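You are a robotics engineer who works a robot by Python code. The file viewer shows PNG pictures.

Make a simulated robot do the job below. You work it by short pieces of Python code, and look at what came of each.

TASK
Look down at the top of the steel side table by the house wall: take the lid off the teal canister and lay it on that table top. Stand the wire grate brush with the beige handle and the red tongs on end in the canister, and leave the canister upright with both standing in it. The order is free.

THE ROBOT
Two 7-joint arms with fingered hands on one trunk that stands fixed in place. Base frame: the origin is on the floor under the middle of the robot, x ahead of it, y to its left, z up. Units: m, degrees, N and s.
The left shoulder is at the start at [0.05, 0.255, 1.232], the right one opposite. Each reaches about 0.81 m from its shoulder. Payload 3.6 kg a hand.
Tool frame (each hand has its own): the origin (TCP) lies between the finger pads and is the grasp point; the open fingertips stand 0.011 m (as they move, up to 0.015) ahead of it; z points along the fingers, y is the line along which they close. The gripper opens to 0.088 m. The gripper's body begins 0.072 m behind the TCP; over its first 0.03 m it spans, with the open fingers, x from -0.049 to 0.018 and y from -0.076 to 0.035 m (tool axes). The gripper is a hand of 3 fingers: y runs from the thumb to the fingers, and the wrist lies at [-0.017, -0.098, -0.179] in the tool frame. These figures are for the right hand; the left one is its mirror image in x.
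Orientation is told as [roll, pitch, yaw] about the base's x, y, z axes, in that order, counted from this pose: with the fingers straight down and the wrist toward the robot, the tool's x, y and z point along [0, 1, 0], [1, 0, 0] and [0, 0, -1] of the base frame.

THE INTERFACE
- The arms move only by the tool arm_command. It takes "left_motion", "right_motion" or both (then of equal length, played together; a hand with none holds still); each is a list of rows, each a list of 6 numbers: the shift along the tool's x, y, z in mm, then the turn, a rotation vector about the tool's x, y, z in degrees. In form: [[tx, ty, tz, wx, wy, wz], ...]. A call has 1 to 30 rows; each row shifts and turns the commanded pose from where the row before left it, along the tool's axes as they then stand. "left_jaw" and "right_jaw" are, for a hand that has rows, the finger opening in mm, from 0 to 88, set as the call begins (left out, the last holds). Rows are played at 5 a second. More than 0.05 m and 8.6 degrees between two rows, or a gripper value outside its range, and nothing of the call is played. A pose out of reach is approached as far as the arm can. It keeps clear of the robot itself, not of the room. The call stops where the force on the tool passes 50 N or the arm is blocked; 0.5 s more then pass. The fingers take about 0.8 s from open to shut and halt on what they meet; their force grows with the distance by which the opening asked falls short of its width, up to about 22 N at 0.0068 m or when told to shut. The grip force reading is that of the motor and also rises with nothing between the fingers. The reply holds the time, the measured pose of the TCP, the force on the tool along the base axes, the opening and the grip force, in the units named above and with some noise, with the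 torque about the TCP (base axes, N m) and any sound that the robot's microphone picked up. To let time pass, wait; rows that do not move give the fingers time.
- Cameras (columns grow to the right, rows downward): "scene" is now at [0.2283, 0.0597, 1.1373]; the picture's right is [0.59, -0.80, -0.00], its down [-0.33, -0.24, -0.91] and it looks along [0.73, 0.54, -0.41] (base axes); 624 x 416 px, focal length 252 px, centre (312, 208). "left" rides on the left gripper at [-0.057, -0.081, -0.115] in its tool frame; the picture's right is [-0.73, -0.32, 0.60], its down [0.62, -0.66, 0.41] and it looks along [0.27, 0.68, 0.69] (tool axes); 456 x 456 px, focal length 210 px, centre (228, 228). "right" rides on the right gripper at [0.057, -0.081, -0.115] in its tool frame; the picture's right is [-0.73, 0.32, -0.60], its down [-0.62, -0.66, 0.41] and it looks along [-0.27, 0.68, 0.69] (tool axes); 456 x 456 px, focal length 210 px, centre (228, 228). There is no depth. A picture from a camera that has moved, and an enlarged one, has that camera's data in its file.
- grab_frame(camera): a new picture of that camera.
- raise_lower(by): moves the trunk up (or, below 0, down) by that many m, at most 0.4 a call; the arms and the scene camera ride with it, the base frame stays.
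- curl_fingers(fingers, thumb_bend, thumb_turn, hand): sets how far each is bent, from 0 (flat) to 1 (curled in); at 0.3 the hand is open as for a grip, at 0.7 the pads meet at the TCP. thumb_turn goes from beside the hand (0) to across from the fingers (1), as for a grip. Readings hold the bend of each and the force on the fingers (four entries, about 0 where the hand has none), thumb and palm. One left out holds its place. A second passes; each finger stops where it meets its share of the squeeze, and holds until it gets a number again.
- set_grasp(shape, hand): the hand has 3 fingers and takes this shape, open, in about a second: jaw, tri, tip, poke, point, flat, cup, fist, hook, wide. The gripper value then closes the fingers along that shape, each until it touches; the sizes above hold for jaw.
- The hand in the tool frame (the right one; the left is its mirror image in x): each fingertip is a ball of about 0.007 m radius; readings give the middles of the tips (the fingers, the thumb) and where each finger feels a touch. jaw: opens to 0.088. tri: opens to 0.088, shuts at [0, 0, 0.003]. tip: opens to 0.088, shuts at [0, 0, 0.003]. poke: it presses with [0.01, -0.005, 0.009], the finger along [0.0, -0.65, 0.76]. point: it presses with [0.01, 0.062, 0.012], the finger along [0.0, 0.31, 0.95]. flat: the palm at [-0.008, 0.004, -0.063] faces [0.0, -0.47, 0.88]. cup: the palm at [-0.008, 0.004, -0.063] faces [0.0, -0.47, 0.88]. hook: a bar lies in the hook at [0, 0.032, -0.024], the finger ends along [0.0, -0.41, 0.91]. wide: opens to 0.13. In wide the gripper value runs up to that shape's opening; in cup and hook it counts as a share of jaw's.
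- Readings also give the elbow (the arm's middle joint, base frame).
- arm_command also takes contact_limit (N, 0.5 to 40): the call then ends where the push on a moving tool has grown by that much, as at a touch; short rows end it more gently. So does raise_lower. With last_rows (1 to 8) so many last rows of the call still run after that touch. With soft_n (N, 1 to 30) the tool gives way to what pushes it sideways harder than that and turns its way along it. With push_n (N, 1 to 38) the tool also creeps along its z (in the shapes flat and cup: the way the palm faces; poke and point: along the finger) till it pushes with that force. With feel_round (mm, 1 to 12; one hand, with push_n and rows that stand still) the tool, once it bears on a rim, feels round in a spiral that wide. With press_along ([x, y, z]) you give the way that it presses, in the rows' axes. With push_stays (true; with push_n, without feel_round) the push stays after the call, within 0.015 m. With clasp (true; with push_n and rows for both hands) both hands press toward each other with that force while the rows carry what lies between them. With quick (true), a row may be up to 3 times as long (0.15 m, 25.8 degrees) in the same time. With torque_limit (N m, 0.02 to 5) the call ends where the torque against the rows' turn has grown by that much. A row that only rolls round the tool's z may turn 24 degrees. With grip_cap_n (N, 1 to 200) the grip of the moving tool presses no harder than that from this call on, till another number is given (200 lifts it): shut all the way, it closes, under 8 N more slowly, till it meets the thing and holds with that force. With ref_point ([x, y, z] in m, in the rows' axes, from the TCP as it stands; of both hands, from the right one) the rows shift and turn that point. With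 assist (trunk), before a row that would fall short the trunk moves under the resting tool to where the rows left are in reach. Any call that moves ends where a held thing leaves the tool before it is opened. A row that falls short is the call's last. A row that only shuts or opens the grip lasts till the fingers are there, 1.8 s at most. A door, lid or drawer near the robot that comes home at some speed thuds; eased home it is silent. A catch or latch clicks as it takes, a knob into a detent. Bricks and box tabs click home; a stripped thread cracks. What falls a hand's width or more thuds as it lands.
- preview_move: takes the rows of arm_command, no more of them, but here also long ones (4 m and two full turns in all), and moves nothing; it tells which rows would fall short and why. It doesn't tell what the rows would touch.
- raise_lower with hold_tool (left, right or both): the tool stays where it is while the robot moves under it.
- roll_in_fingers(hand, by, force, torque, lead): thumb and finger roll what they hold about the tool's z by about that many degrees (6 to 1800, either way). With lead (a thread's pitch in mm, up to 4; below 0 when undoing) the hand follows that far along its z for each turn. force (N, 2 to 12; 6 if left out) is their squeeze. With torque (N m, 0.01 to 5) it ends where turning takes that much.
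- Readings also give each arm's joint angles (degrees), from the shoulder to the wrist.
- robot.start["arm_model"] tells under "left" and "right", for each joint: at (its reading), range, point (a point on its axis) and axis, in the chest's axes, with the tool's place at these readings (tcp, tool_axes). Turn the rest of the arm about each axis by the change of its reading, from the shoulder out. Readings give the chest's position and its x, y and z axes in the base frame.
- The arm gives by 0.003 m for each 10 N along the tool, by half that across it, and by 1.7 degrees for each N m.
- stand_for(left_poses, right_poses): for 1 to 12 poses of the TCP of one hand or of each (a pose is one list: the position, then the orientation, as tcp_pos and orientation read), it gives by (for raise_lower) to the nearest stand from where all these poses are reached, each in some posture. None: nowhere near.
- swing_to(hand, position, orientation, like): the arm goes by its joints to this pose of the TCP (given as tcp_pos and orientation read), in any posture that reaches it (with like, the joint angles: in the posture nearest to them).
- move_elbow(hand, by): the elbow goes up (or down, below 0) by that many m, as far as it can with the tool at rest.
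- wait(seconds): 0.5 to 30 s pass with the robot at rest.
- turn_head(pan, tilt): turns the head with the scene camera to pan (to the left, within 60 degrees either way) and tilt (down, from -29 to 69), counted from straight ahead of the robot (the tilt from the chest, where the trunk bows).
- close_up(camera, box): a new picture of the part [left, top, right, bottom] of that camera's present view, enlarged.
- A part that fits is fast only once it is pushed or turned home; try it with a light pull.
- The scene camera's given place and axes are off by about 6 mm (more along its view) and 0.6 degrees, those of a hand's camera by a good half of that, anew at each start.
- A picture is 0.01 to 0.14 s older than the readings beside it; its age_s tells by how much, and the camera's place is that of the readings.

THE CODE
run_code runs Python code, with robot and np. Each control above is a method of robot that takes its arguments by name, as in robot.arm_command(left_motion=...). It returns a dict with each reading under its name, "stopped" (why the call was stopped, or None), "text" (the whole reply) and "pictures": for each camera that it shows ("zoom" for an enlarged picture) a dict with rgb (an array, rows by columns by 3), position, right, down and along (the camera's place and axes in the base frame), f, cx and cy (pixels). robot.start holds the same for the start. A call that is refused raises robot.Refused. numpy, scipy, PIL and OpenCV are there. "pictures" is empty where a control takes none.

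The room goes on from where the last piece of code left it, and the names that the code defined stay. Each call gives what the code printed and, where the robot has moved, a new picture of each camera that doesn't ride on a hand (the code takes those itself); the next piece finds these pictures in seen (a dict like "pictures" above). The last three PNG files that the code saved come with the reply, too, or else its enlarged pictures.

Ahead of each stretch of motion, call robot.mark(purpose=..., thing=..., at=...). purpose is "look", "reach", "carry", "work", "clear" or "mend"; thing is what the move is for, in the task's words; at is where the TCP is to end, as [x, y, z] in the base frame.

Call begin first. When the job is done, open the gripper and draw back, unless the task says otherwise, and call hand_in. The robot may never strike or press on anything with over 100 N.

Request:
begin()

```text
The code runs in /workdir/runs/start0.
time_s: 0.0
left_tcp_pos: [0.3342, 0.4639, 1.3358]
left_orientation: [0.0, 0.1, 0.0]
left_force: [-0.4, -0.8, -0.3]
left_moment: [-0.01, 0.02, -0.02]
left_finger_gap: 0.0879
left_gripper_force: 0.0
left_shape: jaw
left_bend: [0.3, 0.3, 0.97]
left_finger forces: [0.0, 0.0, 0.0, 0.1, 0.0, 0.0]
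left_fingertips: [[-0.0094, 0.0507, 0.0023], [0.01, 0.0505, 0.0031], [0.0001, -0.0515, 0.0007]]
left_joint angles: [15.5, 98.7, 41.4, 106.3, 102.0, -102.2, 22.4]
left_elbow: [0.0575, 0.5611, 1.3013]
right_tcp_pos: [0.4129, 0.0267, 1.3011]
right_orientation: [-0.1, 0.1, 0.1]
right_force: [0.3, -0.3, -0.5]
right_moment: [0.0, -0.02, 0.0]
right_finger_gap: 0.0877
right_gripper_force: 0.0
right_shape: jaw
right_bend: [0.3, 0.3, 0.97]
right_finger forces: [0.1, 0.1, 0.0, 0.1, 0.0, 0.0]
right_fingertips: [[0.0105, 0.0506, 0.0037], [-0.0092, 0.0514, 0.0024], [-0.0004, -0.0517, 0.0015]]
right_joint angles: [123.1, 7.2, -73.1, 95.4, -97.1, 106.4, -94.1]
right_elbow: [0.3203, -0.2659, 1.3921]
trunk travel left (down, up): [-0.375, 0.382]
chest position: [0.0316, 0.0016, 1.2324]
chest axes: [[0.9968, 0.0001, -0.0796], [-0.0002, 1.0, -0.0014], [0.0796, 0.0014, 0.9968]]
head pan, tilt: [36.4, 24.2]
at 0 s; pictures: scene
```

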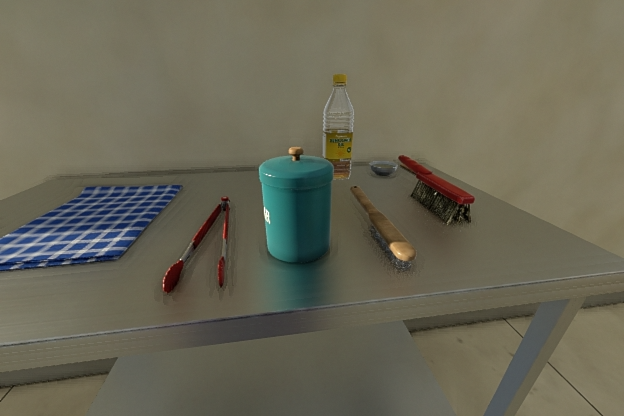

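```python
import numpy as np, json
from PIL import Image
print(robot.start.keys())
print(robot.start['arm_model'])
P0=robot.start['pictures']['scene']
print({k:v for k,v in P0.items() if k!='rgb'})
L0=robot.grab_frame(camera='left')['pictures']['left']
R0=robot.grab_frame(camera='right')['pictures']['right']
for n,p in (('L0',L0),('R0',R0)):
    print({k:v for k,v in p.items() if k!='rgb'})
    Image.fromarray(p['rgb']).resize((912,912),Image.LANCZOS).save(n+'.png')
Image.fromarray(P0['rgb']).resize((1248,832),Image.LANCZOS).save('P0.png')
```

```text
dict_keys(['stopped', 'text', 'time_s', 'left_tcp_pos', 'left_orientation', 'left_force', 'left_moment', 'left_finger_gap', 'left_gripper_force', 'left_shape', 'left_bend', 'left_finger forces', 'left_fingertips', 'left_joint angles', 'left_elbow', 'right_tcp_pos', 'right_orientation', 'right_force', 'right_moment', 'right_finger_gap', 'right_gripper_force', 'right_shape', 'right_bend', 'right_finger forces', 'right_fingertips', 'right_joint angles', 'right_elbow', 'trunk travel left (down, up)', 'chest position', 'chest axes', 'head pan, tilt', 'pictures', 'arm_model'])
{'left': {'at': [15.54, 98.66, 41.44, 106.28, 101.99, -102.21, 22.39], 'range': [[-66.0, 170.0], [-23.0, 147.0], [-147.0, 147.0], [2.0, 144.0], [-164.0, 164.0], [-115.0, 115.0], [-172.0, 172.0]], 'point': [[0.0169, 0.1848, 0.0009], [0.0169, 0.2529, 0.001], [0.0131, 0.3454, 0.0147], [0.0201, 0.5583, 0.071], [0.0727, 0.5507, 0.1517], [0.1774, 0.4775, 0.3002], [0.2139, 0.4775, 0.2591]], 'axis': [[0.0001, -1.0, -0.0014], [0.9628, -0.0003, 0.2702], [0.0408, -0.9884, -0.1464], [0.8375, 0.1137, -0.5345], [-0.5345, 0.3737, -0.758], [-0.2851, -0.9241, -0.2546], [-0.6646, -0.0008, 0.7472]], 'slides': [False, False, False, False, False, False, False], 'tcp': [0.2894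, 0.461, 0.1297], 'tool_axes': [[0.0006, 1.0, 0.0016], [0.9967, -0.0007, 0.081], [0.081, 0.0016, -0.9967]]}, 'right': {'at': [123.14, 7.19, -73.06, 95.38, -97.07, 106.39, -94.05], 'range': [[-66.0, 170.0], [-23.0, 147.0], [-147.0, 147.0], [2.0, 144.0], [-164.0, 164.0], [-115.0, 115.0], [-172.0, 172.0]], 'point': [[0.017, -0.1883, 0.0004], [0.017, -0.2564, 0.0003], [0.0946, -0.2681, 0.0512], [0.274, -0.268, 0.1792], [0.2853, -0.1809, 0.2196], [0.2584, 0.0064, 0.2702], [0.2949, 0.0065, 0.2291]], 'axis': [[0.0001, -1.0, -0.0014], [0.5487, 0.0012, -0.836], [0.8294, -0.1258, 0.5442], [-0.5554, -0.2903, 0.7793], [-0.1374, 0.9562, 0.2583], [-0.7456, 0.0718, -0.6625], [0.6643, 0.0023, -0.7474]], 'slides': [False, False, False, False, False, False, False], 'tcp': [0.3703, 0.0236, 0.0998], 'tool_axes': [[-0.0007, 1.0, 0.0025], [0.9967, 0.0005, 0.0808], [0.0808, 0.0025, -0.9967]]}}
{'position': array([0.2283, 0.0597, 1.1373]), 'right': array([ 5.939e-01, -8.045e-01, -3.000e-04]), 'down': array([-0.3316, -0.2445, -0.9112]), 'along': array([ 0.733 ,  0.5413, -0.412 ]), 'f': 252.2, 'cx': 312.0, 'cy': 208.0, 'age_s': 0.029}
{'position': array([0.2542, 0.4087, 1.4519]), 'right': array([-0.3201, -0.7351, -0.5976]), 'down': array([-0.6647,  0.6237, -0.4113]), 'along': array([ 0.675 ,  0.2655, -0.6883]), 'f': 209.5, 'cx': 228.0, 'cy': 228.0, 'age_s': 0.023}
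{'position': array([0.3302, 0.084 , 1.417 ]), 'right': array([ 0.3196, -0.7337,  0.5996]), 'down': array([-0.6648, -0.6245, -0.4098]), 'along': array([ 0.6752, -0.2677, -0.6874]), 'f': 209.5, 'cx': 228.0, 'cy': 228.0, 'age_s': 0.049}
at 0 s; pictures: L0.png, R0.png, P0.png
```

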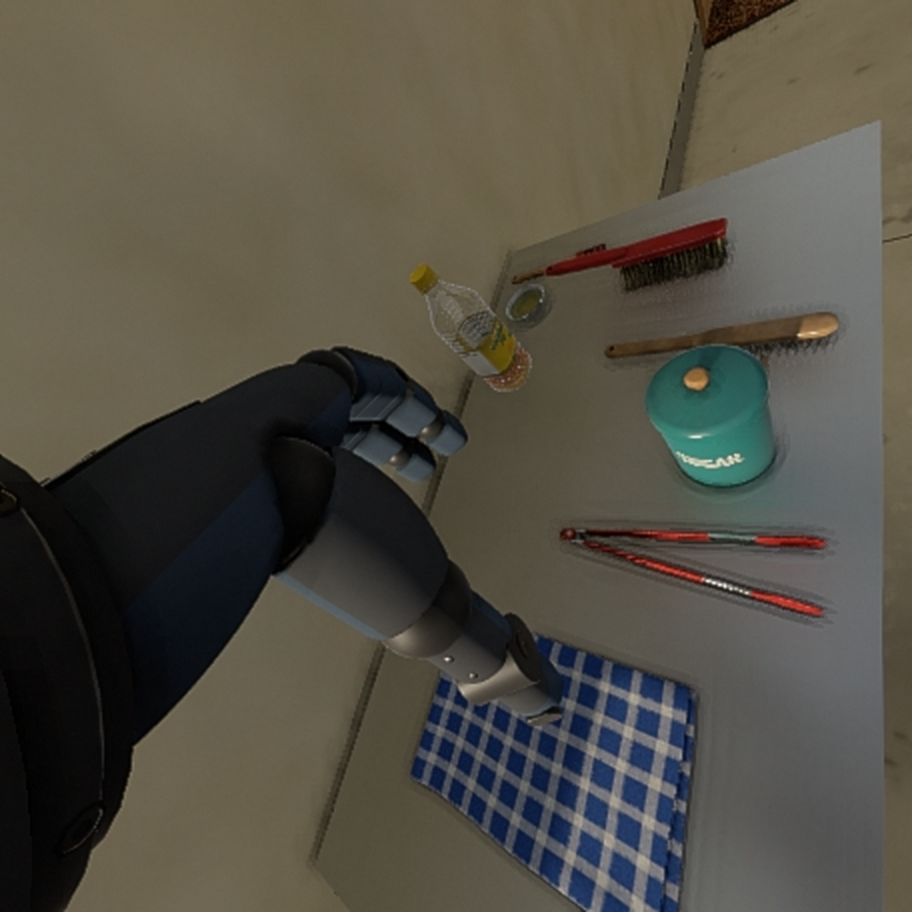

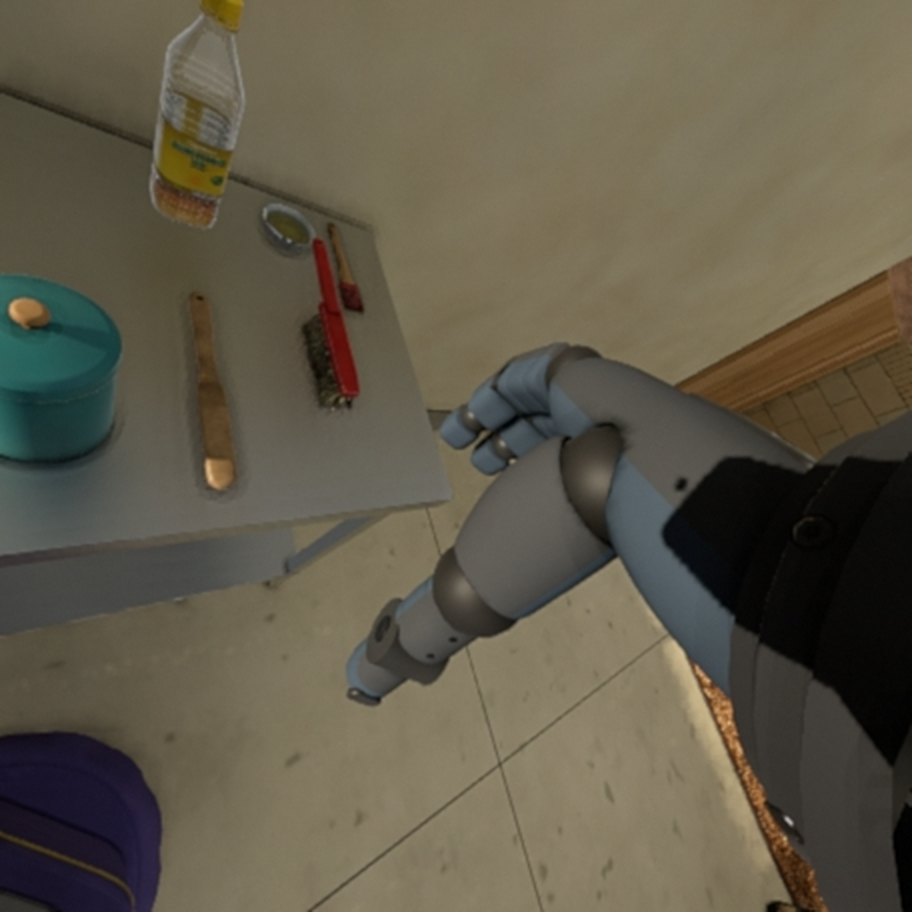

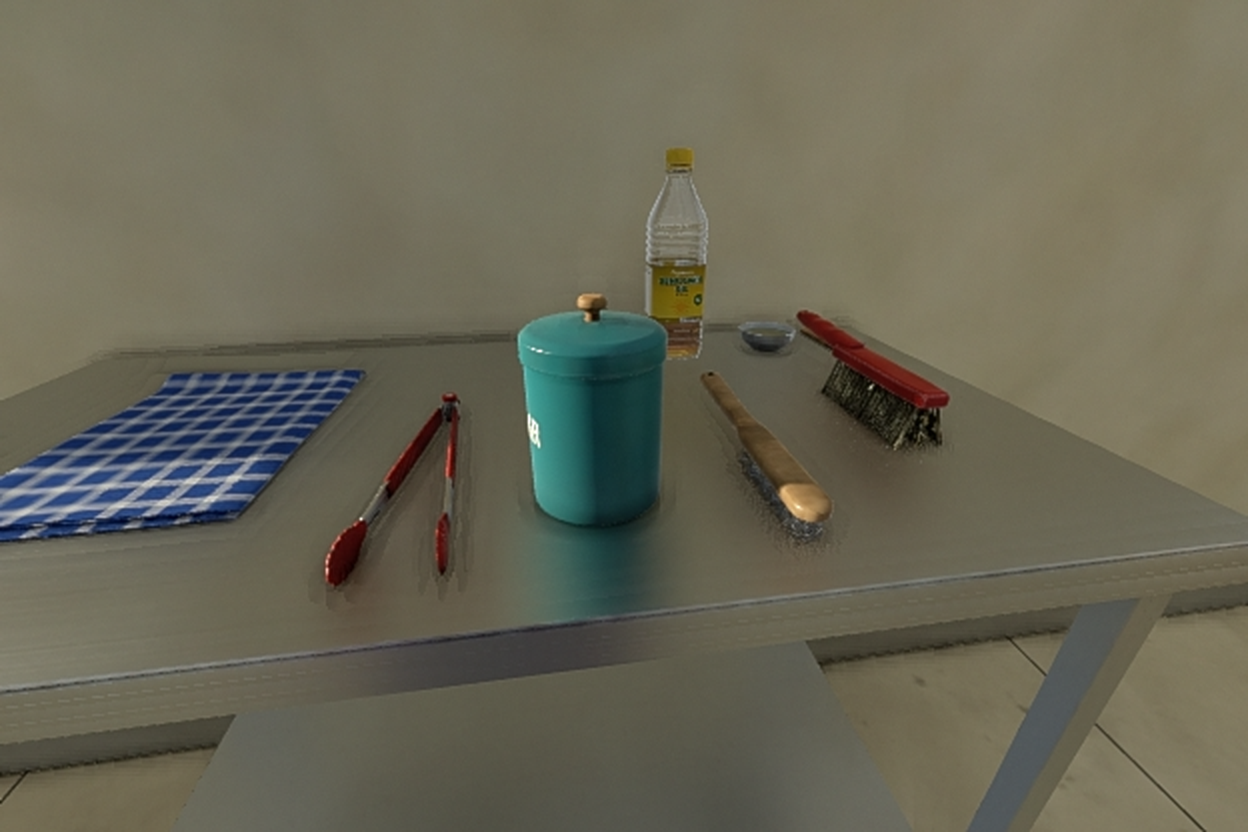

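```python
def zoom(cam,box,name=None):
    p=robot.close_up(camera=cam,box=box)['pictures']['zoom']
    print(name,p['rgb'].shape,{k:v for k,v in p.items() if k!='rgb'})
    if name: Image.fromarray(p['rgb']).save(name+'.png')
    return p
Zs1=zoom('scene',[230,135,370,275],'Zs1')
Zl1=zoom('left',[290,130,430,270],'Zl1')
Zr1=zoom('right',[0,120,140,260],'Zr1')
```

```text
Zs1 (416, 624, 3) {'position': array([0.2283, 0.0597, 1.1373]), 'right': array([ 5.939e-01, -8.045e-01, -3.000e-04]), 'down': array([-0.3316, -0.2445, -0.9112]), 'along': array([ 0.733 ,  0.5413, -0.412 ]), 'f': 749.5, 'cx': 347.7, 'cy': 216.9, 'age_s': 0.029}
Zl1 (456, 456, 3) {'position': array([0.2542, 0.4087, 1.4519]), 'right': array([-0.3201, -0.7351, -0.5976]), 'down': array([-0.6647,  0.6237, -0.4113]), 'along': array([ 0.675 ,  0.2655, -0.6883]), 'f': 682.3, 'cx': -201.9, 'cy': 319.2, 'age_s': 0.023}
Zr1 (456, 456, 3) {'position': array([0.3302, 0.084 , 1.417 ]), 'right': array([ 0.3196, -0.7337,  0.5996]), 'down': array([-0.6648, -0.6245, -0.4098]), 'along': array([ 0.6752, -0.2677, -0.6874]), 'f': 682.3, 'cx': 742.6, 'cy': 351.8, 'age_s': 0.049}
at 0 s; pictures: Zs1.png, Zl1.png, Zr1.png
```

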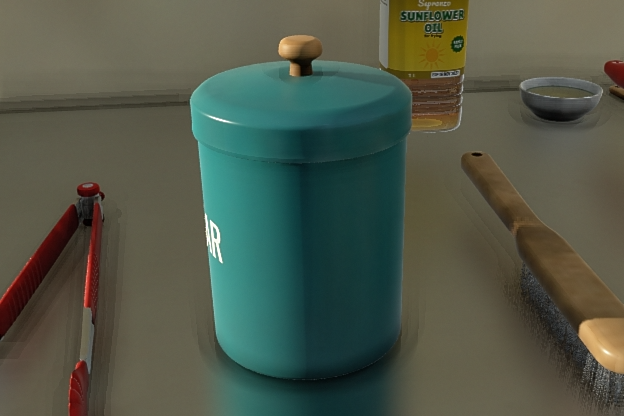

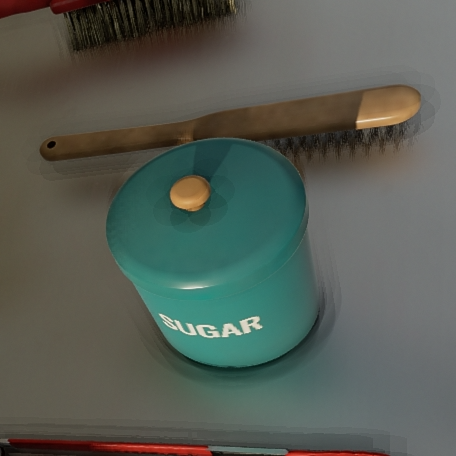

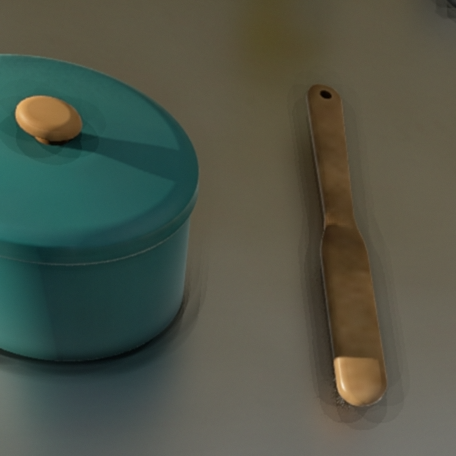

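```python
Zs2=zoom('scene',[140,185,290,300],'Zs2')
Zl2=zoom('left',[270,220,420,370],'Zl2')
Zs3=zoom('scene',[320,175,470,280],'Zs3')
```

```text
Zs2 (416, 624, 3) {'position': array([0.2283, 0.0597, 1.1373]), 'right': array([ 5.939e-01, -8.045e-01, -3.000e-04]), 'down': array([-0.3316, -0.2445, -0.9112]), 'along': array([ 0.733 ,  0.5413, -0.412 ]), 'f': 912.4, 'cx': 662.9, 'cy': 83.2, 'age_s': 0.029}
Zl2 (456, 456, 3) {'position': array([0.2542, 0.4087, 1.4519]), 'right': array([-0.3201, -0.7351, -0.5976]), 'down': array([-0.6647,  0.6237, -0.4113]), 'along': array([ 0.675 ,  0.2655, -0.6883]), 'f': 636.9, 'cx': -127.7, 'cy': 24.3, 'age_s': 0.023}
Zs3 (416, 624, 3) {'position': array([0.2283, 0.0597, 1.1373]), 'right': array([ 5.939e-01, -8.045e-01, -3.000e-04]), 'down': array([-0.3316, -0.2445, -0.9112]), 'along': array([ 0.733 ,  0.5413, -0.412 ]), 'f': 999.3, 'cx': -16.8, 'cy': 130.7, 'age_s': 0.029}
at 0 s; pictures: Zs2.png, Zl2.png, Zs3.png
```

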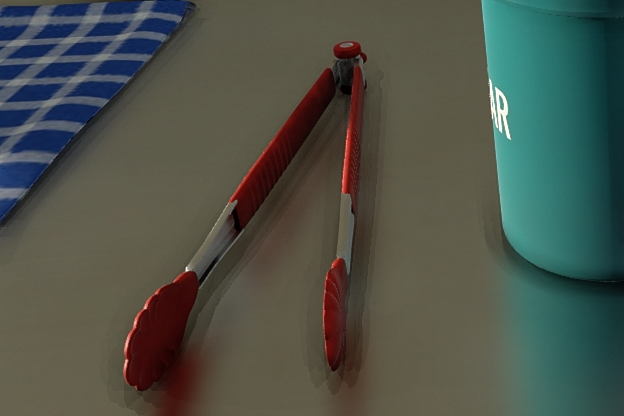

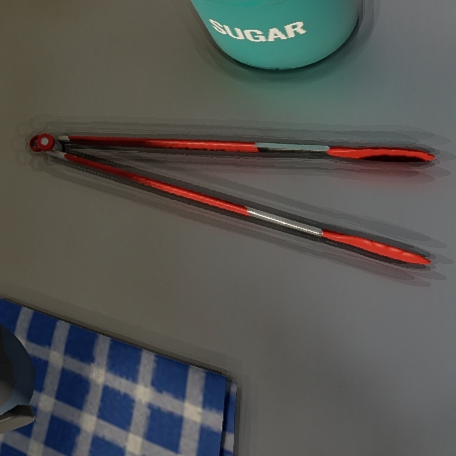

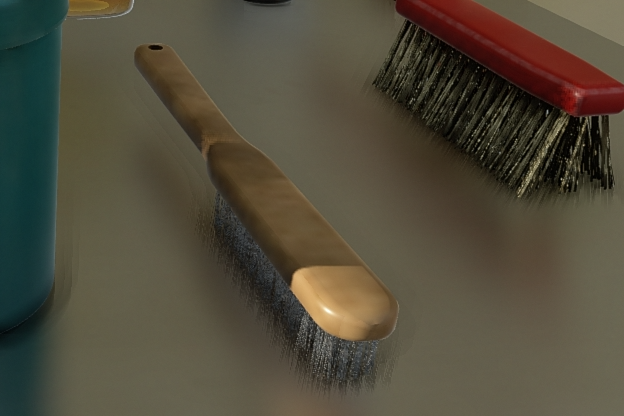

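```python
def ray(p,u,v):
    d=p['along']+p['right']*(u-p['cx'])/p['f']+p['down']*(v-p['cy'])/p['f']
    return np.array(p['position']),d/np.linalg.norm(d)
def tri(*obs):
    A=np.zeros((3,3));b=np.zeros(3);rs=[]
    for p,u,v in obs:
        o,d=ray(p,u,v);M=np.eye(3)-np.outer(d,d);A+=M;b+=M@o;rs.append((o,M))
    x=np.linalg.solve(A,b)
    return x,[round(float(np.linalg.norm(M@(x-o)))*1000,1) for o,M in rs]
def proj(p,x):
    d=np.array(x)-p['position'];z=d@p['along']
    return np.array([p['cx']+p['f']*(d@p['right'])/z,p['cy']+p['f']*(d@p['down'])/z])
def onz(p,u,v,z):
    o,d=ray(p,u,v);return o+d*(z-o[2])/d[2]
np.set_printoptions(precision=4,suppress=True)
print('knob',tri((Zs1,300.5,45),(Zl1,190,191),(Zr1,49,118)))
print('brush hole',tri((Zs1,477,154.5),(Zl1,51,144),(Zr1,326,94)),tri((Zs3,156,47),(Zl1,51,144),(Zr1,326,94)))
print('brush shadow edge L',tri((Zs3,293,269),(Zl1,357,123),(Zr1,336,357)))
print('brush shadow edge R',tri((Zs3,364,266),(Zl1,363,91),(Zr1,381,359)))
print('brush tip',tri((Zs3,362,330),(Zl1,420,102),(Zr1,363,403)))
print('tongs pivot',tri((Zs2,347,45),(Zl2,44,141)))
print('tongs tip R',tri((Zs2,334,358),(Zl2,436,158)))
print('tongs tip L',tri((Zs2,136,378),(Zl2,431,262)))
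print('tongs R metal start',tri((Zs2,346,194),(Zl2,256,146)))
print('tongs L metal start',tri((Zs2,233,202),(Zl2,249,210)))
print('tongs R metal end',tri((Zs2,341,259),(Zl2,329,151)))
print('tongs L metal end',tri((Zs2,189,271),(Zl2,323,233)))
print('table corner near right',tri((P0,624+3,272),(L0,440,61),(R0,225,249)))
print('table corner far right',tri((P0,424,160),(L0,256,125),(R0,186,114)))
print('towel corner',tri((P0,183,186),(L0,269,317)), tri((P0,118,259),(L0,348,344)))
print('cap',tri((P0,340,76),(L0,211,137),(R0,111,3)))
print('bowl',tri((P0,383,164),(L0,263,151),(R0,144,112)))
```

```text
knob (array([0.5072, 0.2958, 1.0628]), [1.7, 1.7, 0.2])
brush hole (array([0.7145, 0.3015, 0.9456]), [3.6, 2.6, 1.1]) (array([0.7144, 0.3014, 0.9458]), [3.8, 2.7, 1.2])
brush shadow edge L (array([0.5491, 0.1574, 0.9379]), [2.7, 1.7, 1.9])
brush shadow edge R (array([0.5665, 0.1366, 0.9382]), [2.4, 1.5, 1.7])
brush tip (array([0.535 , 0.1254, 0.9334]), [1.2, 1.0, 1.9])
tongs pivot (array([0.5184, 0.5094, 0.9343]), [2.8, 2.8])
tongs tip R (array([0.3603, 0.3034, 0.9166]), [2.6, 2.6])
tongs tip L (array([0.3143, 0.3506, 0.9157]), [2.7, 2.7])
tongs R metal start (array([0.4227, 0.3806, 0.9252]), [2.6, 2.6])
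tongs L metal start (array([0.3889, 0.4137, 0.9258]), [2.6, 2.6])
tongs R metal end (array([0.3954, 0.3469, 0.9204]), [2.3, 2.3])
tongs L metal end (array([0.3544, 0.3868, 0.9216]), [2.0, 2.0])
table corner near right (array([ 0.7546, -0.142 ,  0.8986]), [5.5, 6.1, 1.1])
table corner far right (array([1.1629, 0.2706, 0.92  ]), [9.7, 7.3, 3.0])
towel corner (array([0.4497, 0.5965, 0.9532]), [28.5, 28.5]) (array([0.3087, 0.4909, 0.9059]), [0.8, 0.8])
cap (array([0.852 , 0.4358, 1.1731]), [6.9, 5.7, 6.9])
bowl (array([0.9526, 0.3356, 0.9419]), [6.3, 4.6, 1.7])
at 0 s; pictures: none, as the robot has not moved
```

```python
def sheet(items,name,scale=1,cols=3):
    ims=[Image.fromarray(p['rgb']) for p in items]
    w=max(i.width for i in ims);h=max(i.height for i in ims)
    rows=(len(ims)+cols-1)//cols
    S=Image.new('RGB',(w*min(cols,len(ims)),h*rows))
    for k,i in enumerate(ims): S.paste(i,((k%cols)*w,(k//cols)*h))
    if scale!=1: S=S.resize((int(S.width*scale),int(S.height*scale)),Image.LANCZOS)
    S.save(name+'.png')
def z_(cam,box): return robot.close_up(camera=cam,box=box)['pictures']['zoom']
A1=z_('scene',[244,138,348,207]); A2=z_('left',[312,160,388,236]); A3=z_('right',[0,125,76,201])
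for n,p in (('A1',A1),('A2',A2),('A3',A3)):
    Image.fromarray(p['rgb']).resize((p['rgb'].shape[1]*2,p['rgb'].shape[0]*2),Image.LANCZOS).save(n+'.png')
    print(n,p['f'],p['cx'],p['cy'])
```

```text
A1 1513.4 408.0 421.0
A2 1256.9 -504.0 408.0
A3 1256.9 1368.0 618.0
at 0 s; pictures: A1.png, A2.png, A3.png
```

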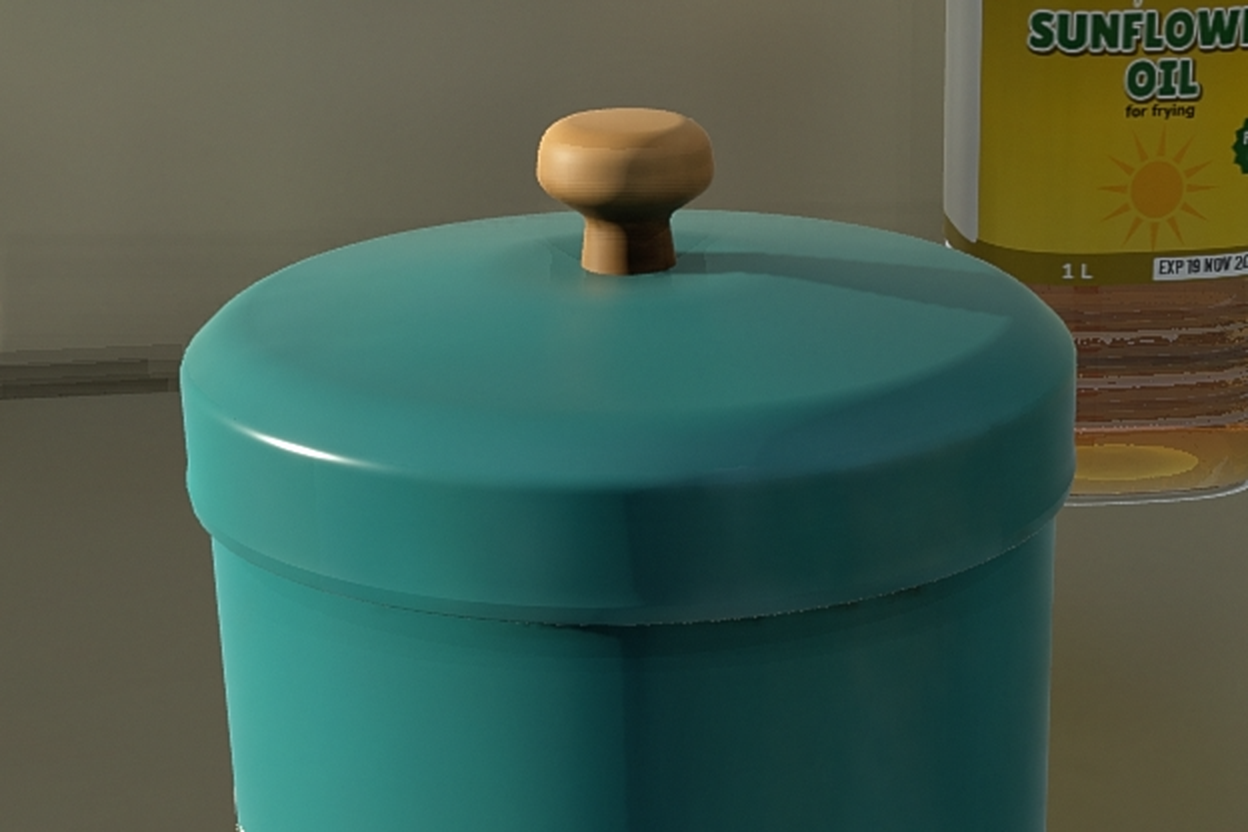

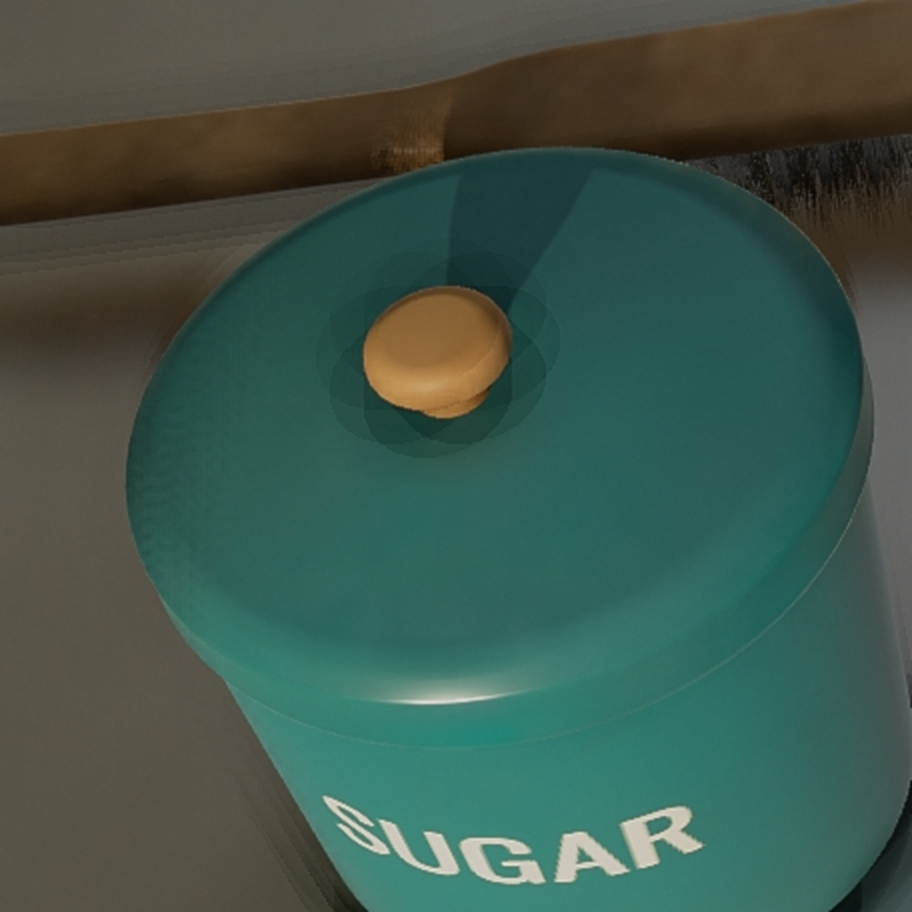

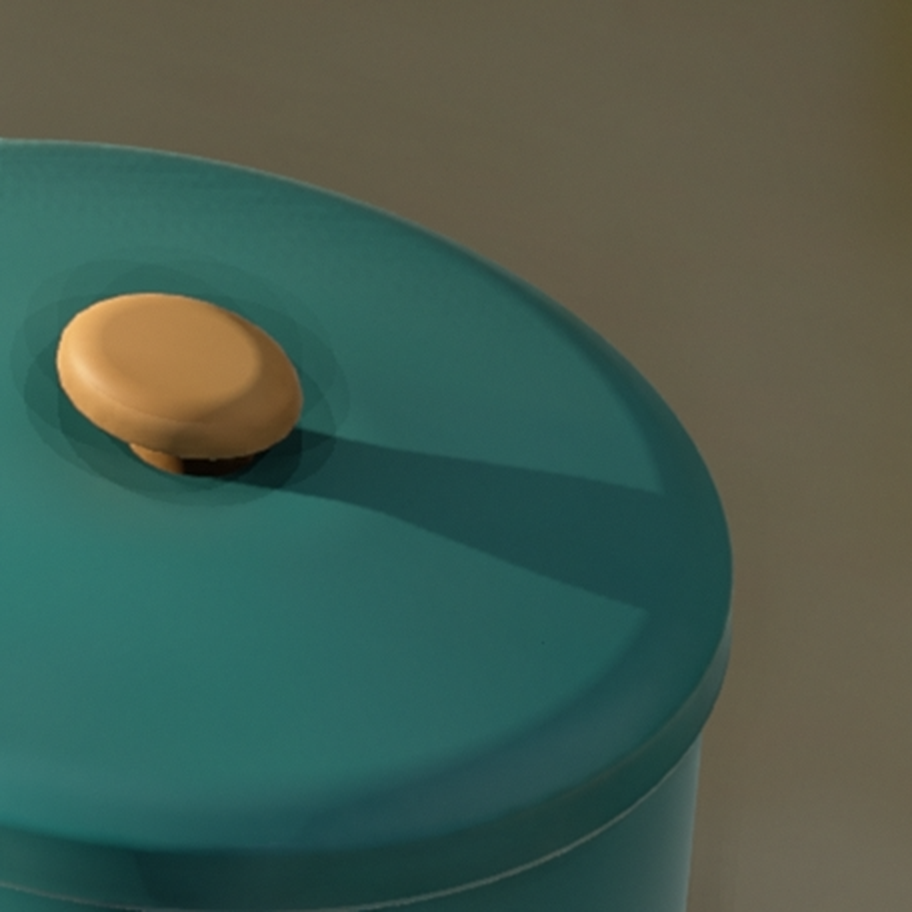

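```python
from scipy.optimize import least_squares
from scipy.spatial.transform import Rotation as Rot, Slerp
import cv2
def adj(p,e):
    q=dict(p);R=Rot.from_rotvec(e[3:6]).as_matrix()
    q['position']=p['position']+e[:3]
    for k in('right','down','along'):q[k]=R@p[k]
    return q
feat={'knobtop':[('s',A1,312.5,61),('l',A2,217,167),('r',A3,85,177)],
'hole':[('s',Zs3,156,47),('l',Zl1,51,144),('r',Zr1,326,94)],
'shR':[('s',Zs3,364,266),('l',Zl1,363,91),('r',Zr1,381,359)],
'shL':[('s',Zs3,293,269),('l',Zl1,357,123),('r',Zr1,336,357)],
'piv':[('s',Zs2,347,45),('l',Zl2,44,141)],
'Rms':[('s',Zs2,346,194),('l',Zl2,256,146)],
'Lms':[('s',Zs2,233,202),('l',Zl2,249,210)],
'Rme':[('s',Zs2,341,259),('l',Zl2,329,151)],
'Lme':[('s',Zs2,189,271),('l',Zl2,323,233)],
'corner':[('l',L0,440,61),('r',R0,225.5,249)],
'towel':[('s',P0,118,259),('l',L0,348,344)]}
ci={'s':0,'l':1,'r':2}
names=list(feat)
X0=np.array([tri(*[o[1:] for o in feat[n]])[0] for n in names])
def res(v):
    E=v[:18].reshape(3,6);X=v[18:].reshape(-1,3);r=[]
    for n,x in zip(names,X):
        for c,p,u,w in feat[n]:
            s=1.5 if p['f']>300 else 1.0
            if n in('shR','shL'): s=3
            r+=list((proj(adj(p,E[ci[c]]),x)-[u,w])/s)
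    for c,(sp,sr) in enumerate(((.004,.35),(.002,.2),(.002,.2))):
        r+=list(E[c,:3]/sp)+list(np.degrees(E[c,3:])/sr)
    return np.array(r)
s=least_squares(res,np.r_[np.zeros(18),X0.ravel()],x_scale=0.005)
E=s.x[:18].reshape(3,6);print(s.cost);print(E[:,:3]*1000,np.degrees(E[:,3:]))
F=dict(zip(names,s.x[18:].reshape(-1,3)))
for n in names:print(n,F[n])
S_=lambda p:adj(p,E[0]);L_=lambda p:adj(p,E[1]);R_=lambda p:adj(p,E[2])
# circle fits
def circ_fit(obs,c0,r0):
    def rr(v):
        return [np.hypot(*(onz(p,u,w,v[2])[:2]-v[:2]))-v[3] for p,u,w in obs]
    s=least_squares(rr,np.r_[c0,r0]);return s.x,np.round(s.fun*1000,1)
lidb=[(S_(A1),u/2,w/2) for u,w in((213,535),(300,580),(450,614),(627,626),(800,612),(950,577),(1045,527))]+[(L_(A2),u/2,w/2) for u,w in((250,700),(450,746),(600,722),(750,643),(840,540))]+[(R_(A3),u/2,w/2) for u,w in((0,885),(400,900),(560,852),(680,760))]
print('lid bottom',circ_fit(lidb,[.507,.296,1.02],.056))
bot=[(S_(Zs1),u,w) for u,w in((230,358),(260,373),(305,380),(350,374),(385,357))]+[(L_(Zl1),u,w) for u,w in((185,357),(230,368),(270,361),(305,338))]+[(R_(Zr1),u,w) for u,w in((10,353),(70,361),(130,350),(170,322))]
print('bottom',circ_fit(bot,[.507,.296,.9],.05))
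def topview(p,z,x0=0.2,x1=1.1,y0=-0.2,y1=0.8,res=0.001):
    xs=np.arange(x1,x0,-res);ys=np.arange(y1,y0,-res)
    Y,X=np.meshgrid(ys,xs);D=np.stack([X,Y,np.full_like(X,z)],-1)-p['position']
    zz=D@p['along'];U=p['cx']+p['f']*(D@p['right'])/zz-.5;V=p['cy']+p['f']*(D@p['down'])/zz-.5
    U[zz<0]=-1
    im=cv2.remap(p['rgb'],U.astype('f4'),V.astype('f4'),cv2.INTER_CUBIC)
    for x in np.arange(np.ceil(x0*10)/10,x1,0.1):
        r=int((x1-x)/res);cv2.line(im,(0,r),(im.shape[1],r),(255,255,0),1);cv2.putText(im,'%.1f'%x,(2,r-2),0,.5,(255,255,255))
    for y in np.arange(np.ceil(y0*10)/10,y1,0.1):
        c=int((y1-y)/res);cv2.line(im,(c,0),(c,im.shape[0]),(255,255,0),1);cv2.putText(im,'%.1f'%y,(c+2,14),0,.5,(255,255,255))
    return im
Image.fromarray(topview(L_(L0),0.905)).save('topL.png')
Image.fromarray(topview(R_(R0),0.905)).save('topR.png')
```

```text
3.311708828970483
[[-0.0216  1.273  -0.8134]
 [ 0.8912  0.0731 -0.2367]
 [-0.8858 -0.3914  0.4401]] [[ 0.0648  0.2716  0.2221]
 [ 0.0312 -0.0631 -0.0367]
 [-0.0549 -0.0245  0.0213]]
knobtop [0.5068 0.2969 1.065 ]
hole [0.7151 0.3026 0.9442]
shR [0.5669 0.1374 0.9362]
shL [0.5495 0.1581 0.936 ]
piv [0.5177 0.5106 0.9337]
Rms [0.4223 0.3815 0.9248]
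Lms [0.3884 0.4145 0.9256]
Rme [0.3949 0.3478 0.9201]
Lme [0.3538 0.3877 0.9213]
corner [ 0.7495 -0.1392  0.9092]
towel [0.3076 0.4921 0.9057]
lid bottom (array([0.5079, 0.2972, 1.0207, 0.0538]), array([ 0.8, -0.3, -0.3,  0.4,  0.2, -0. , -0.1,  0.3, -0.7, -0.4,  0.1,
        0.6, -0.1, -0.6, -0.1,  0.1]))
bottom (array([0.5075, 0.2975, 0.9019, 0.0516]), array([ 0.2, -0.6, -0.2,  0.4,  1. ,  0.1, -0.4,  0. ,  1.1,  0.2, -0.7,
       -0.6, -0.4]))
at 0 s; pictures: topL.png, topR.png
```

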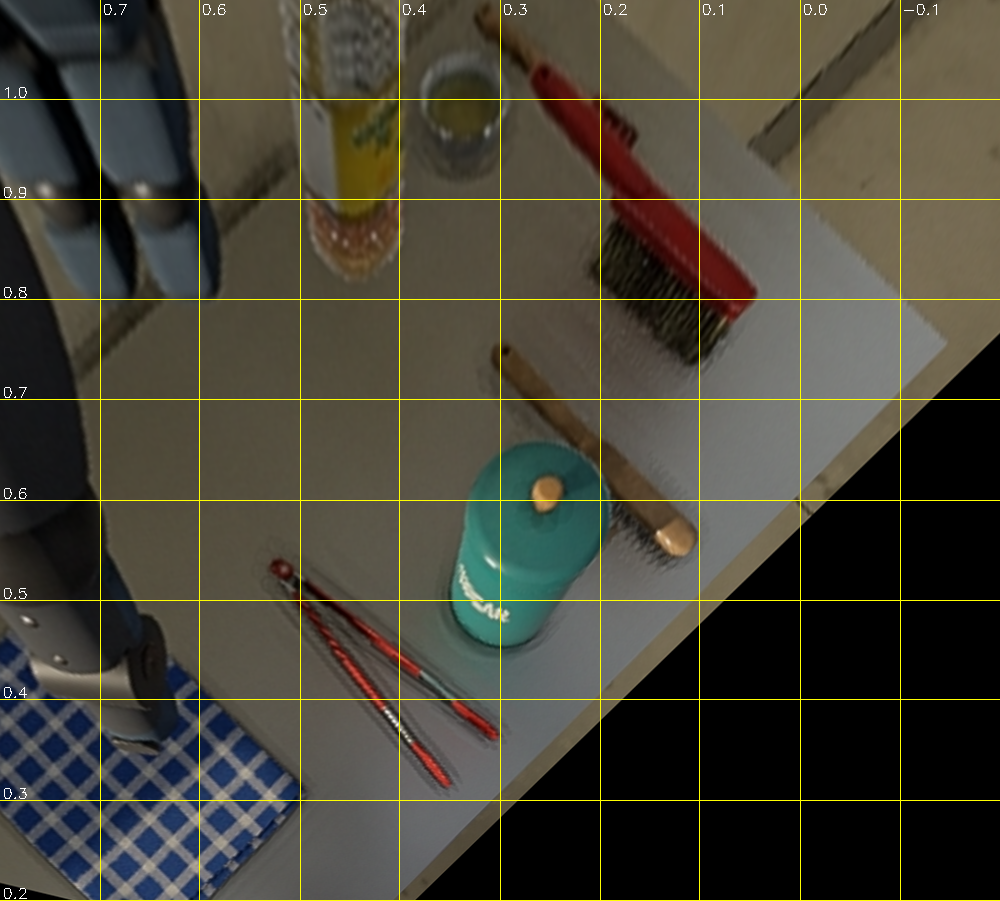

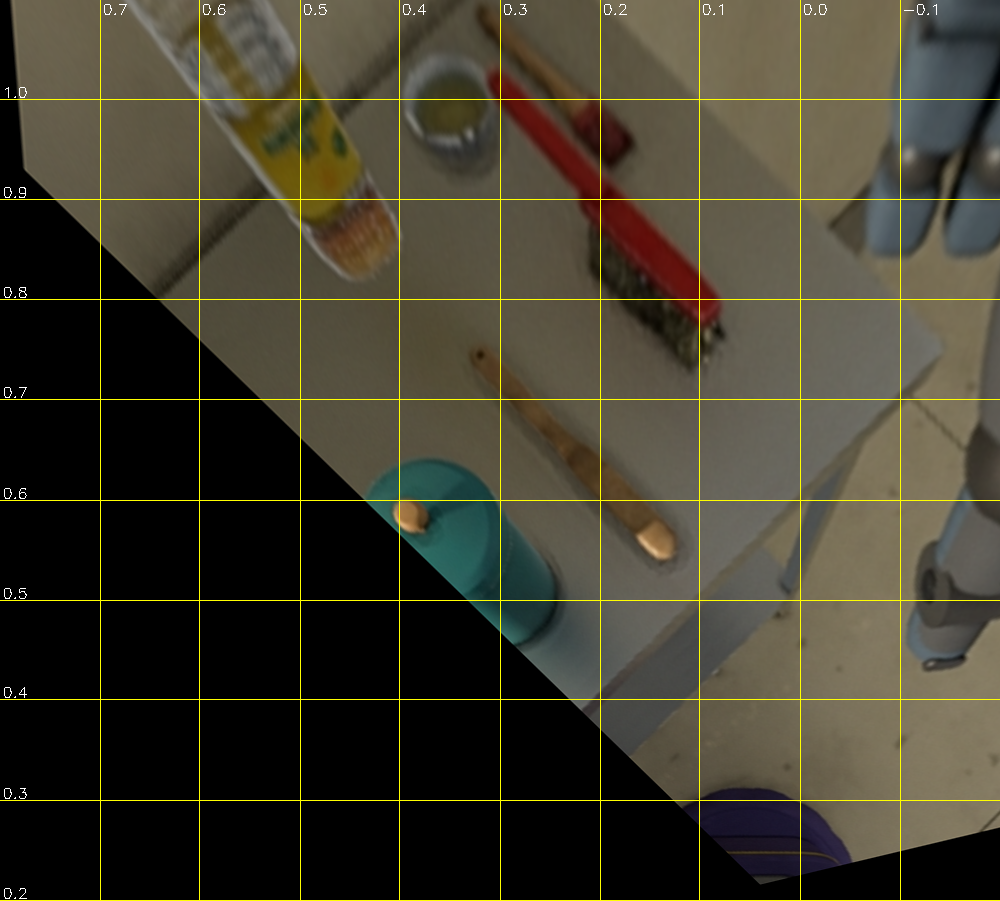

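```python
AM=robot.start['arm_model']
R0m=np.array([[0,1,0],[1,0,0],[0,0,-1.]]).T
def ori2R(o): return Rot.from_euler('xyz',o,degrees=True).as_matrix()@R0m
def R2ori(R): return Rot.from_matrix(R@R0m.T).as_euler('xyz',degrees=True)
state=dict(robot.start)
def chest(st): return np.array(st['chest position']),np.array(st['chest axes']).T
def fk(q,hand='left',st=None,dz=0):
    m=AM[hand];cp,cR=chest(st or state);cp=cp+[0,0,dz]
    R=np.eye(3);t=np.zeros(3);pts=[]
    for i in range(7):
        a=np.array(m['axis'][i]);p=np.array(m['point'][i])
        pts.append(cR@(R@p+t)+cp)
        Ri=Rot.from_rotvec(a/np.linalg.norm(a)*np.radians(q[i]-m['at'][i])).as_matrix()
        t=R@(p-Ri@p)+t;R=R@Ri
    return cR@(R@np.array(m['tcp'])+t)+cp, cR@R@np.array(m['tool_axes']).T, np.array(pts)
def ik(p,R,q0,hand='left',dz=0,w=0.002,st=None):
    rg=np.array(AM[hand]['range']);q0=np.clip(np.array(q0,float),rg[:,0]+1.1,rg[:,1]-1.1)
    def r(q):
        pp,RR,_=fk(q,hand,st,dz)
        return np.r_[(pp-p)*100,Rot.from_matrix(RR@R.T).as_rotvec()*20,(q-q0)*w]
    s=least_squares(r,q0,bounds=(rg[:,0]+1,rg[:,1]-1))
    return s.x,np.linalg.norm(s.fun[:3])*10,np.degrees(np.linalg.norm(s.fun[3:6])/20)
print(fk(state['left_joint angles']))
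def Rz(a): return Rot.from_euler('z',a,degrees=True).as_matrix()
def Ry(a): return Rot.from_euler('y',a,degrees=True).as_matrix()
def Rx(a): return Rot.from_euler('x',a,degrees=True).as_matrix()
def down(yaw): return Rz(yaw)@R0m
C=np.array([0.5075,0.2972,0.900])
poses={'knob0':([.507,.297,1.062],down(0)),'knob-45':([.507,.297,1.062],down(-45)),'lidplace':([.63,.43,.942],down(-30)),
'brush':([.66,.249,.935],down(-45)),'tongs':([.46,.452,.917],down(-45)),
'over':([.507,.297,1.24],down(-45)@Ry(90)),'in':([.507,.297,1.085],down(-45)@Ry(90))}
for n,(p,R) in poses.items():
    print(n,R2ori(R),'x',R[:,0],'z',R[:,2])
    print('   ',robot.stand_for(left_poses=[list(p)+list(map(float,R2ori(R)))])['text'])
    for dz in (0,-0.1):
        q,e1,e2=ik(np.array(p),R,state['left_joint angles'],dz=dz);print('   ',dz,np.round(q),round(e1,1),round(e2,1),fk(q,dz=dz)[2][3])
```

```text
(array([0.3304, 0.4627, 1.3377]), array([[ 0.0005,  1.    ,  0.0001],
       [ 1.    , -0.0005,  0.0009],
       [ 0.0008,  0.0001, -1.    ]]), array([[0.0485, 0.1864, 1.2317],
       [0.0485, 0.2545, 1.2317],
       [0.0458, 0.347 , 1.2456],
       [0.0572, 0.56  , 1.301 ],
       [0.1162, 0.5524, 1.3772],
       [0.2326, 0.4793, 1.5167],
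       [0.2656, 0.4793, 1.4728]]))
knob0 [0. 0. 0.] x [0. 1. 0.] z [ 0.  0. -1.]
    by: 0.0
    0 [-48. 123.  44. 117.  67. -51.  68.] 0.0 0.0 [0.2103 0.5037 1.3313]
    -0.1 [-33. 126.  44. 113.  86. -56.  56.] 0.0 0.0 [0.1866 0.4952 1.2771]
knob-45 [  0.   0. -45.] x [0.7071 0.7071 0.    ] z [ 0.  0. -1.]
    by: 0.0
    0 [-52. 120.  48. 103. 113. -39. -16.] 0.0 0.0 [0.2041 0.5149 1.3102]
    -0.1 [-42. 121.  52.  99. 120. -52. -16.] 0.0 0.0 [0.1919 0.5099 1.243 ]
lidplace [  0.   0. -30.] x [0.5   0.866 0.   ] z [ 0.  0. -1.]
    by: -0.3
    0 [ 57.  34. -17.  49.  59. -72. -43.] 0.0 0.0 [0.2739 0.4235 1.0945]
    -0.1 [ 65.  37. -18.  55.  59. -83. -35.] 0.0 0.0 [0.2842 0.4353 1.0321]
brush [  0.   0. -45.] x [0.7071 0.7071 0.    ] z [ 0.  0. -1.]
    by: -0.3
    0 [ 61.  18. -25.  48.  55. -71. -42.] 0.0 0.0 [0.3143 0.3412 1.0902]
    -0.1 [-65. 146.  46.  68. 143. -32. -39.] 18.8 4.0 [0.3087 0.4117 1.2076]
tongs [  0.   0. -45.] x [0.7071 0.7071 0.    ] z [ 0.  0. -1.]
    by: 0.0
    0 [ 17.  54.  -1.  89.  81. -74. -47.] 0.0 0.0 [0.1165 0.5074 1.0597]
    -0.1 [ 25.  60.   0.  94.  85. -84. -38.] 0.0 0.0 [0.131  0.5247 0.9962]
over [ 90.  -0. -45.] x [0. 0. 1.] z [ 0.7071  0.7071 -0.    ]
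    by: 0.0
    0 [-32. 134.  35. 139.  11. -81.  32.] 0.0 0.0 [0.2047 0.4664 1.4017]
    -0.1 [-19. 132.  42. 133.  29. -70.  19.] 0.0 0.0 [0.1565 0.4737 1.3278]
in [ 90.  -0. -45.] x [0. 0. 1.] z [ 0.7071  0.7071 -0.    ]
    by: 0.0
    0 [-59. 146.  25. 133.  -9. -98.  51.] 0.0 0.0 [0.2971 0.4187 1.3287]
    -0.1 [-41. 138.  31. 139.   2. -87.  40.] 0.0 0.0 [0.2379 0.4522 1.284 ]
at 0 s; pictures: scene
```

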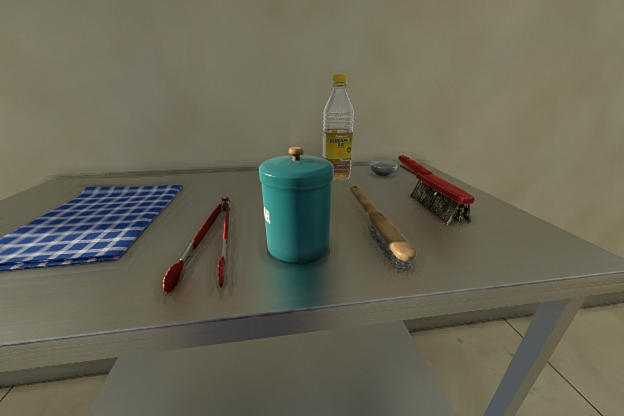

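```python
def cur(hand='left',st=None):
    st=st or state
    return np.array(st[hand+'_tcp_pos']),ori2R(st[hand+'_orientation'])
def torows(p0,R0,seq):
    rows=[]
    for p,R in seq:
        p=np.array(p,float)
        rows.append([float(v) for v in np.r_[R0.T@(p-p0)*1000,np.degrees(Rot.from_matrix(R0.T@R).as_rotvec())]]);p0,R0=p,R
    return rows
def prev(seq,hand='left'):
    r=robot.preview_move(**{hand+'_motion':torows(*cur(hand),seq)});print(r['text']);return r
for yaw in (0,-20,-45):
    print(yaw)
    prev([([.507,.297,1.15],down(yaw)),([.507,.297,1.062],down(yaw)),([.507,.297,1.11],down(yaw)),([.62,.42,1.1],down(yaw)),([.62,.42,.942],down(yaw))])
print('brush')
prev([([.66,.249,1.15],down(-45)),([.66,.249,.935],down(-45))])
print('tongs')
prev([([.46,.452,1.15],down(-45)),([.46,.452,.917],down(-45)),([.46,.452,1.1],down(-45)),([.507,.297,1.24],down(-45)@Ry(90)),([.507,.297,1.085],down(-45)@Ry(90))])
```

```text
0
every row is in reach
left fingertips at the last pose, as now bent (base frame): [[0.671, 0.409, 0.942], [0.671, 0.429, 0.942], [0.569, 0.419, 0.943]]
-20
left hand would fall short: row 5 (row 5: joint 1, 5 at its end (1 is at the shoulder); short by 0.008 m and 0.0 degrees; another posture of the arm reaches the last pose; with assist the robot looks for a place from which the rows are in reach)
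left fingertips at the last pose, as now bent (base frame): [[0.664, 0.392, 0.942], [0.671, 0.411, 0.942], [0.572, 0.437, 0.943]]
-45
left hand would fall short: row 5 (row 5: joint 1, 5 at its end (1 is at the shoulder); short by 0.084 m and 0.0 degrees; another posture of the arm reaches the last pose; with assist the robot looks for a place from which the rows are in reach)
left fingertips at the last pose, as now bent (base frame): [[0.649, 0.376, 0.942], [0.663, 0.39, 0.942], [0.584, 0.455, 0.943]]
brush
left hand would fall short: row 1, 2 (row 1: joint 1, 2 at its end (1 is at the shoulder); short by 0.008 m and 1.0 degrees; another posture of the arm reaches the last pose; with assist the robot looks for a place from which the rows are in reach)
left fingertips at the last pose, as now bent (base frame): [[0.689, 0.205, 0.935], [0.703, 0.219, 0.935], [0.624, 0.284, 0.937]]
tongs
every row is in reach
left fingertips at the last pose, as now bent (base frame): [[0.545, 0.262, 1.077], [0.545, 0.262, 1.097], [0.471, 0.333, 1.087]]
at 0 s; pictures: scene
```

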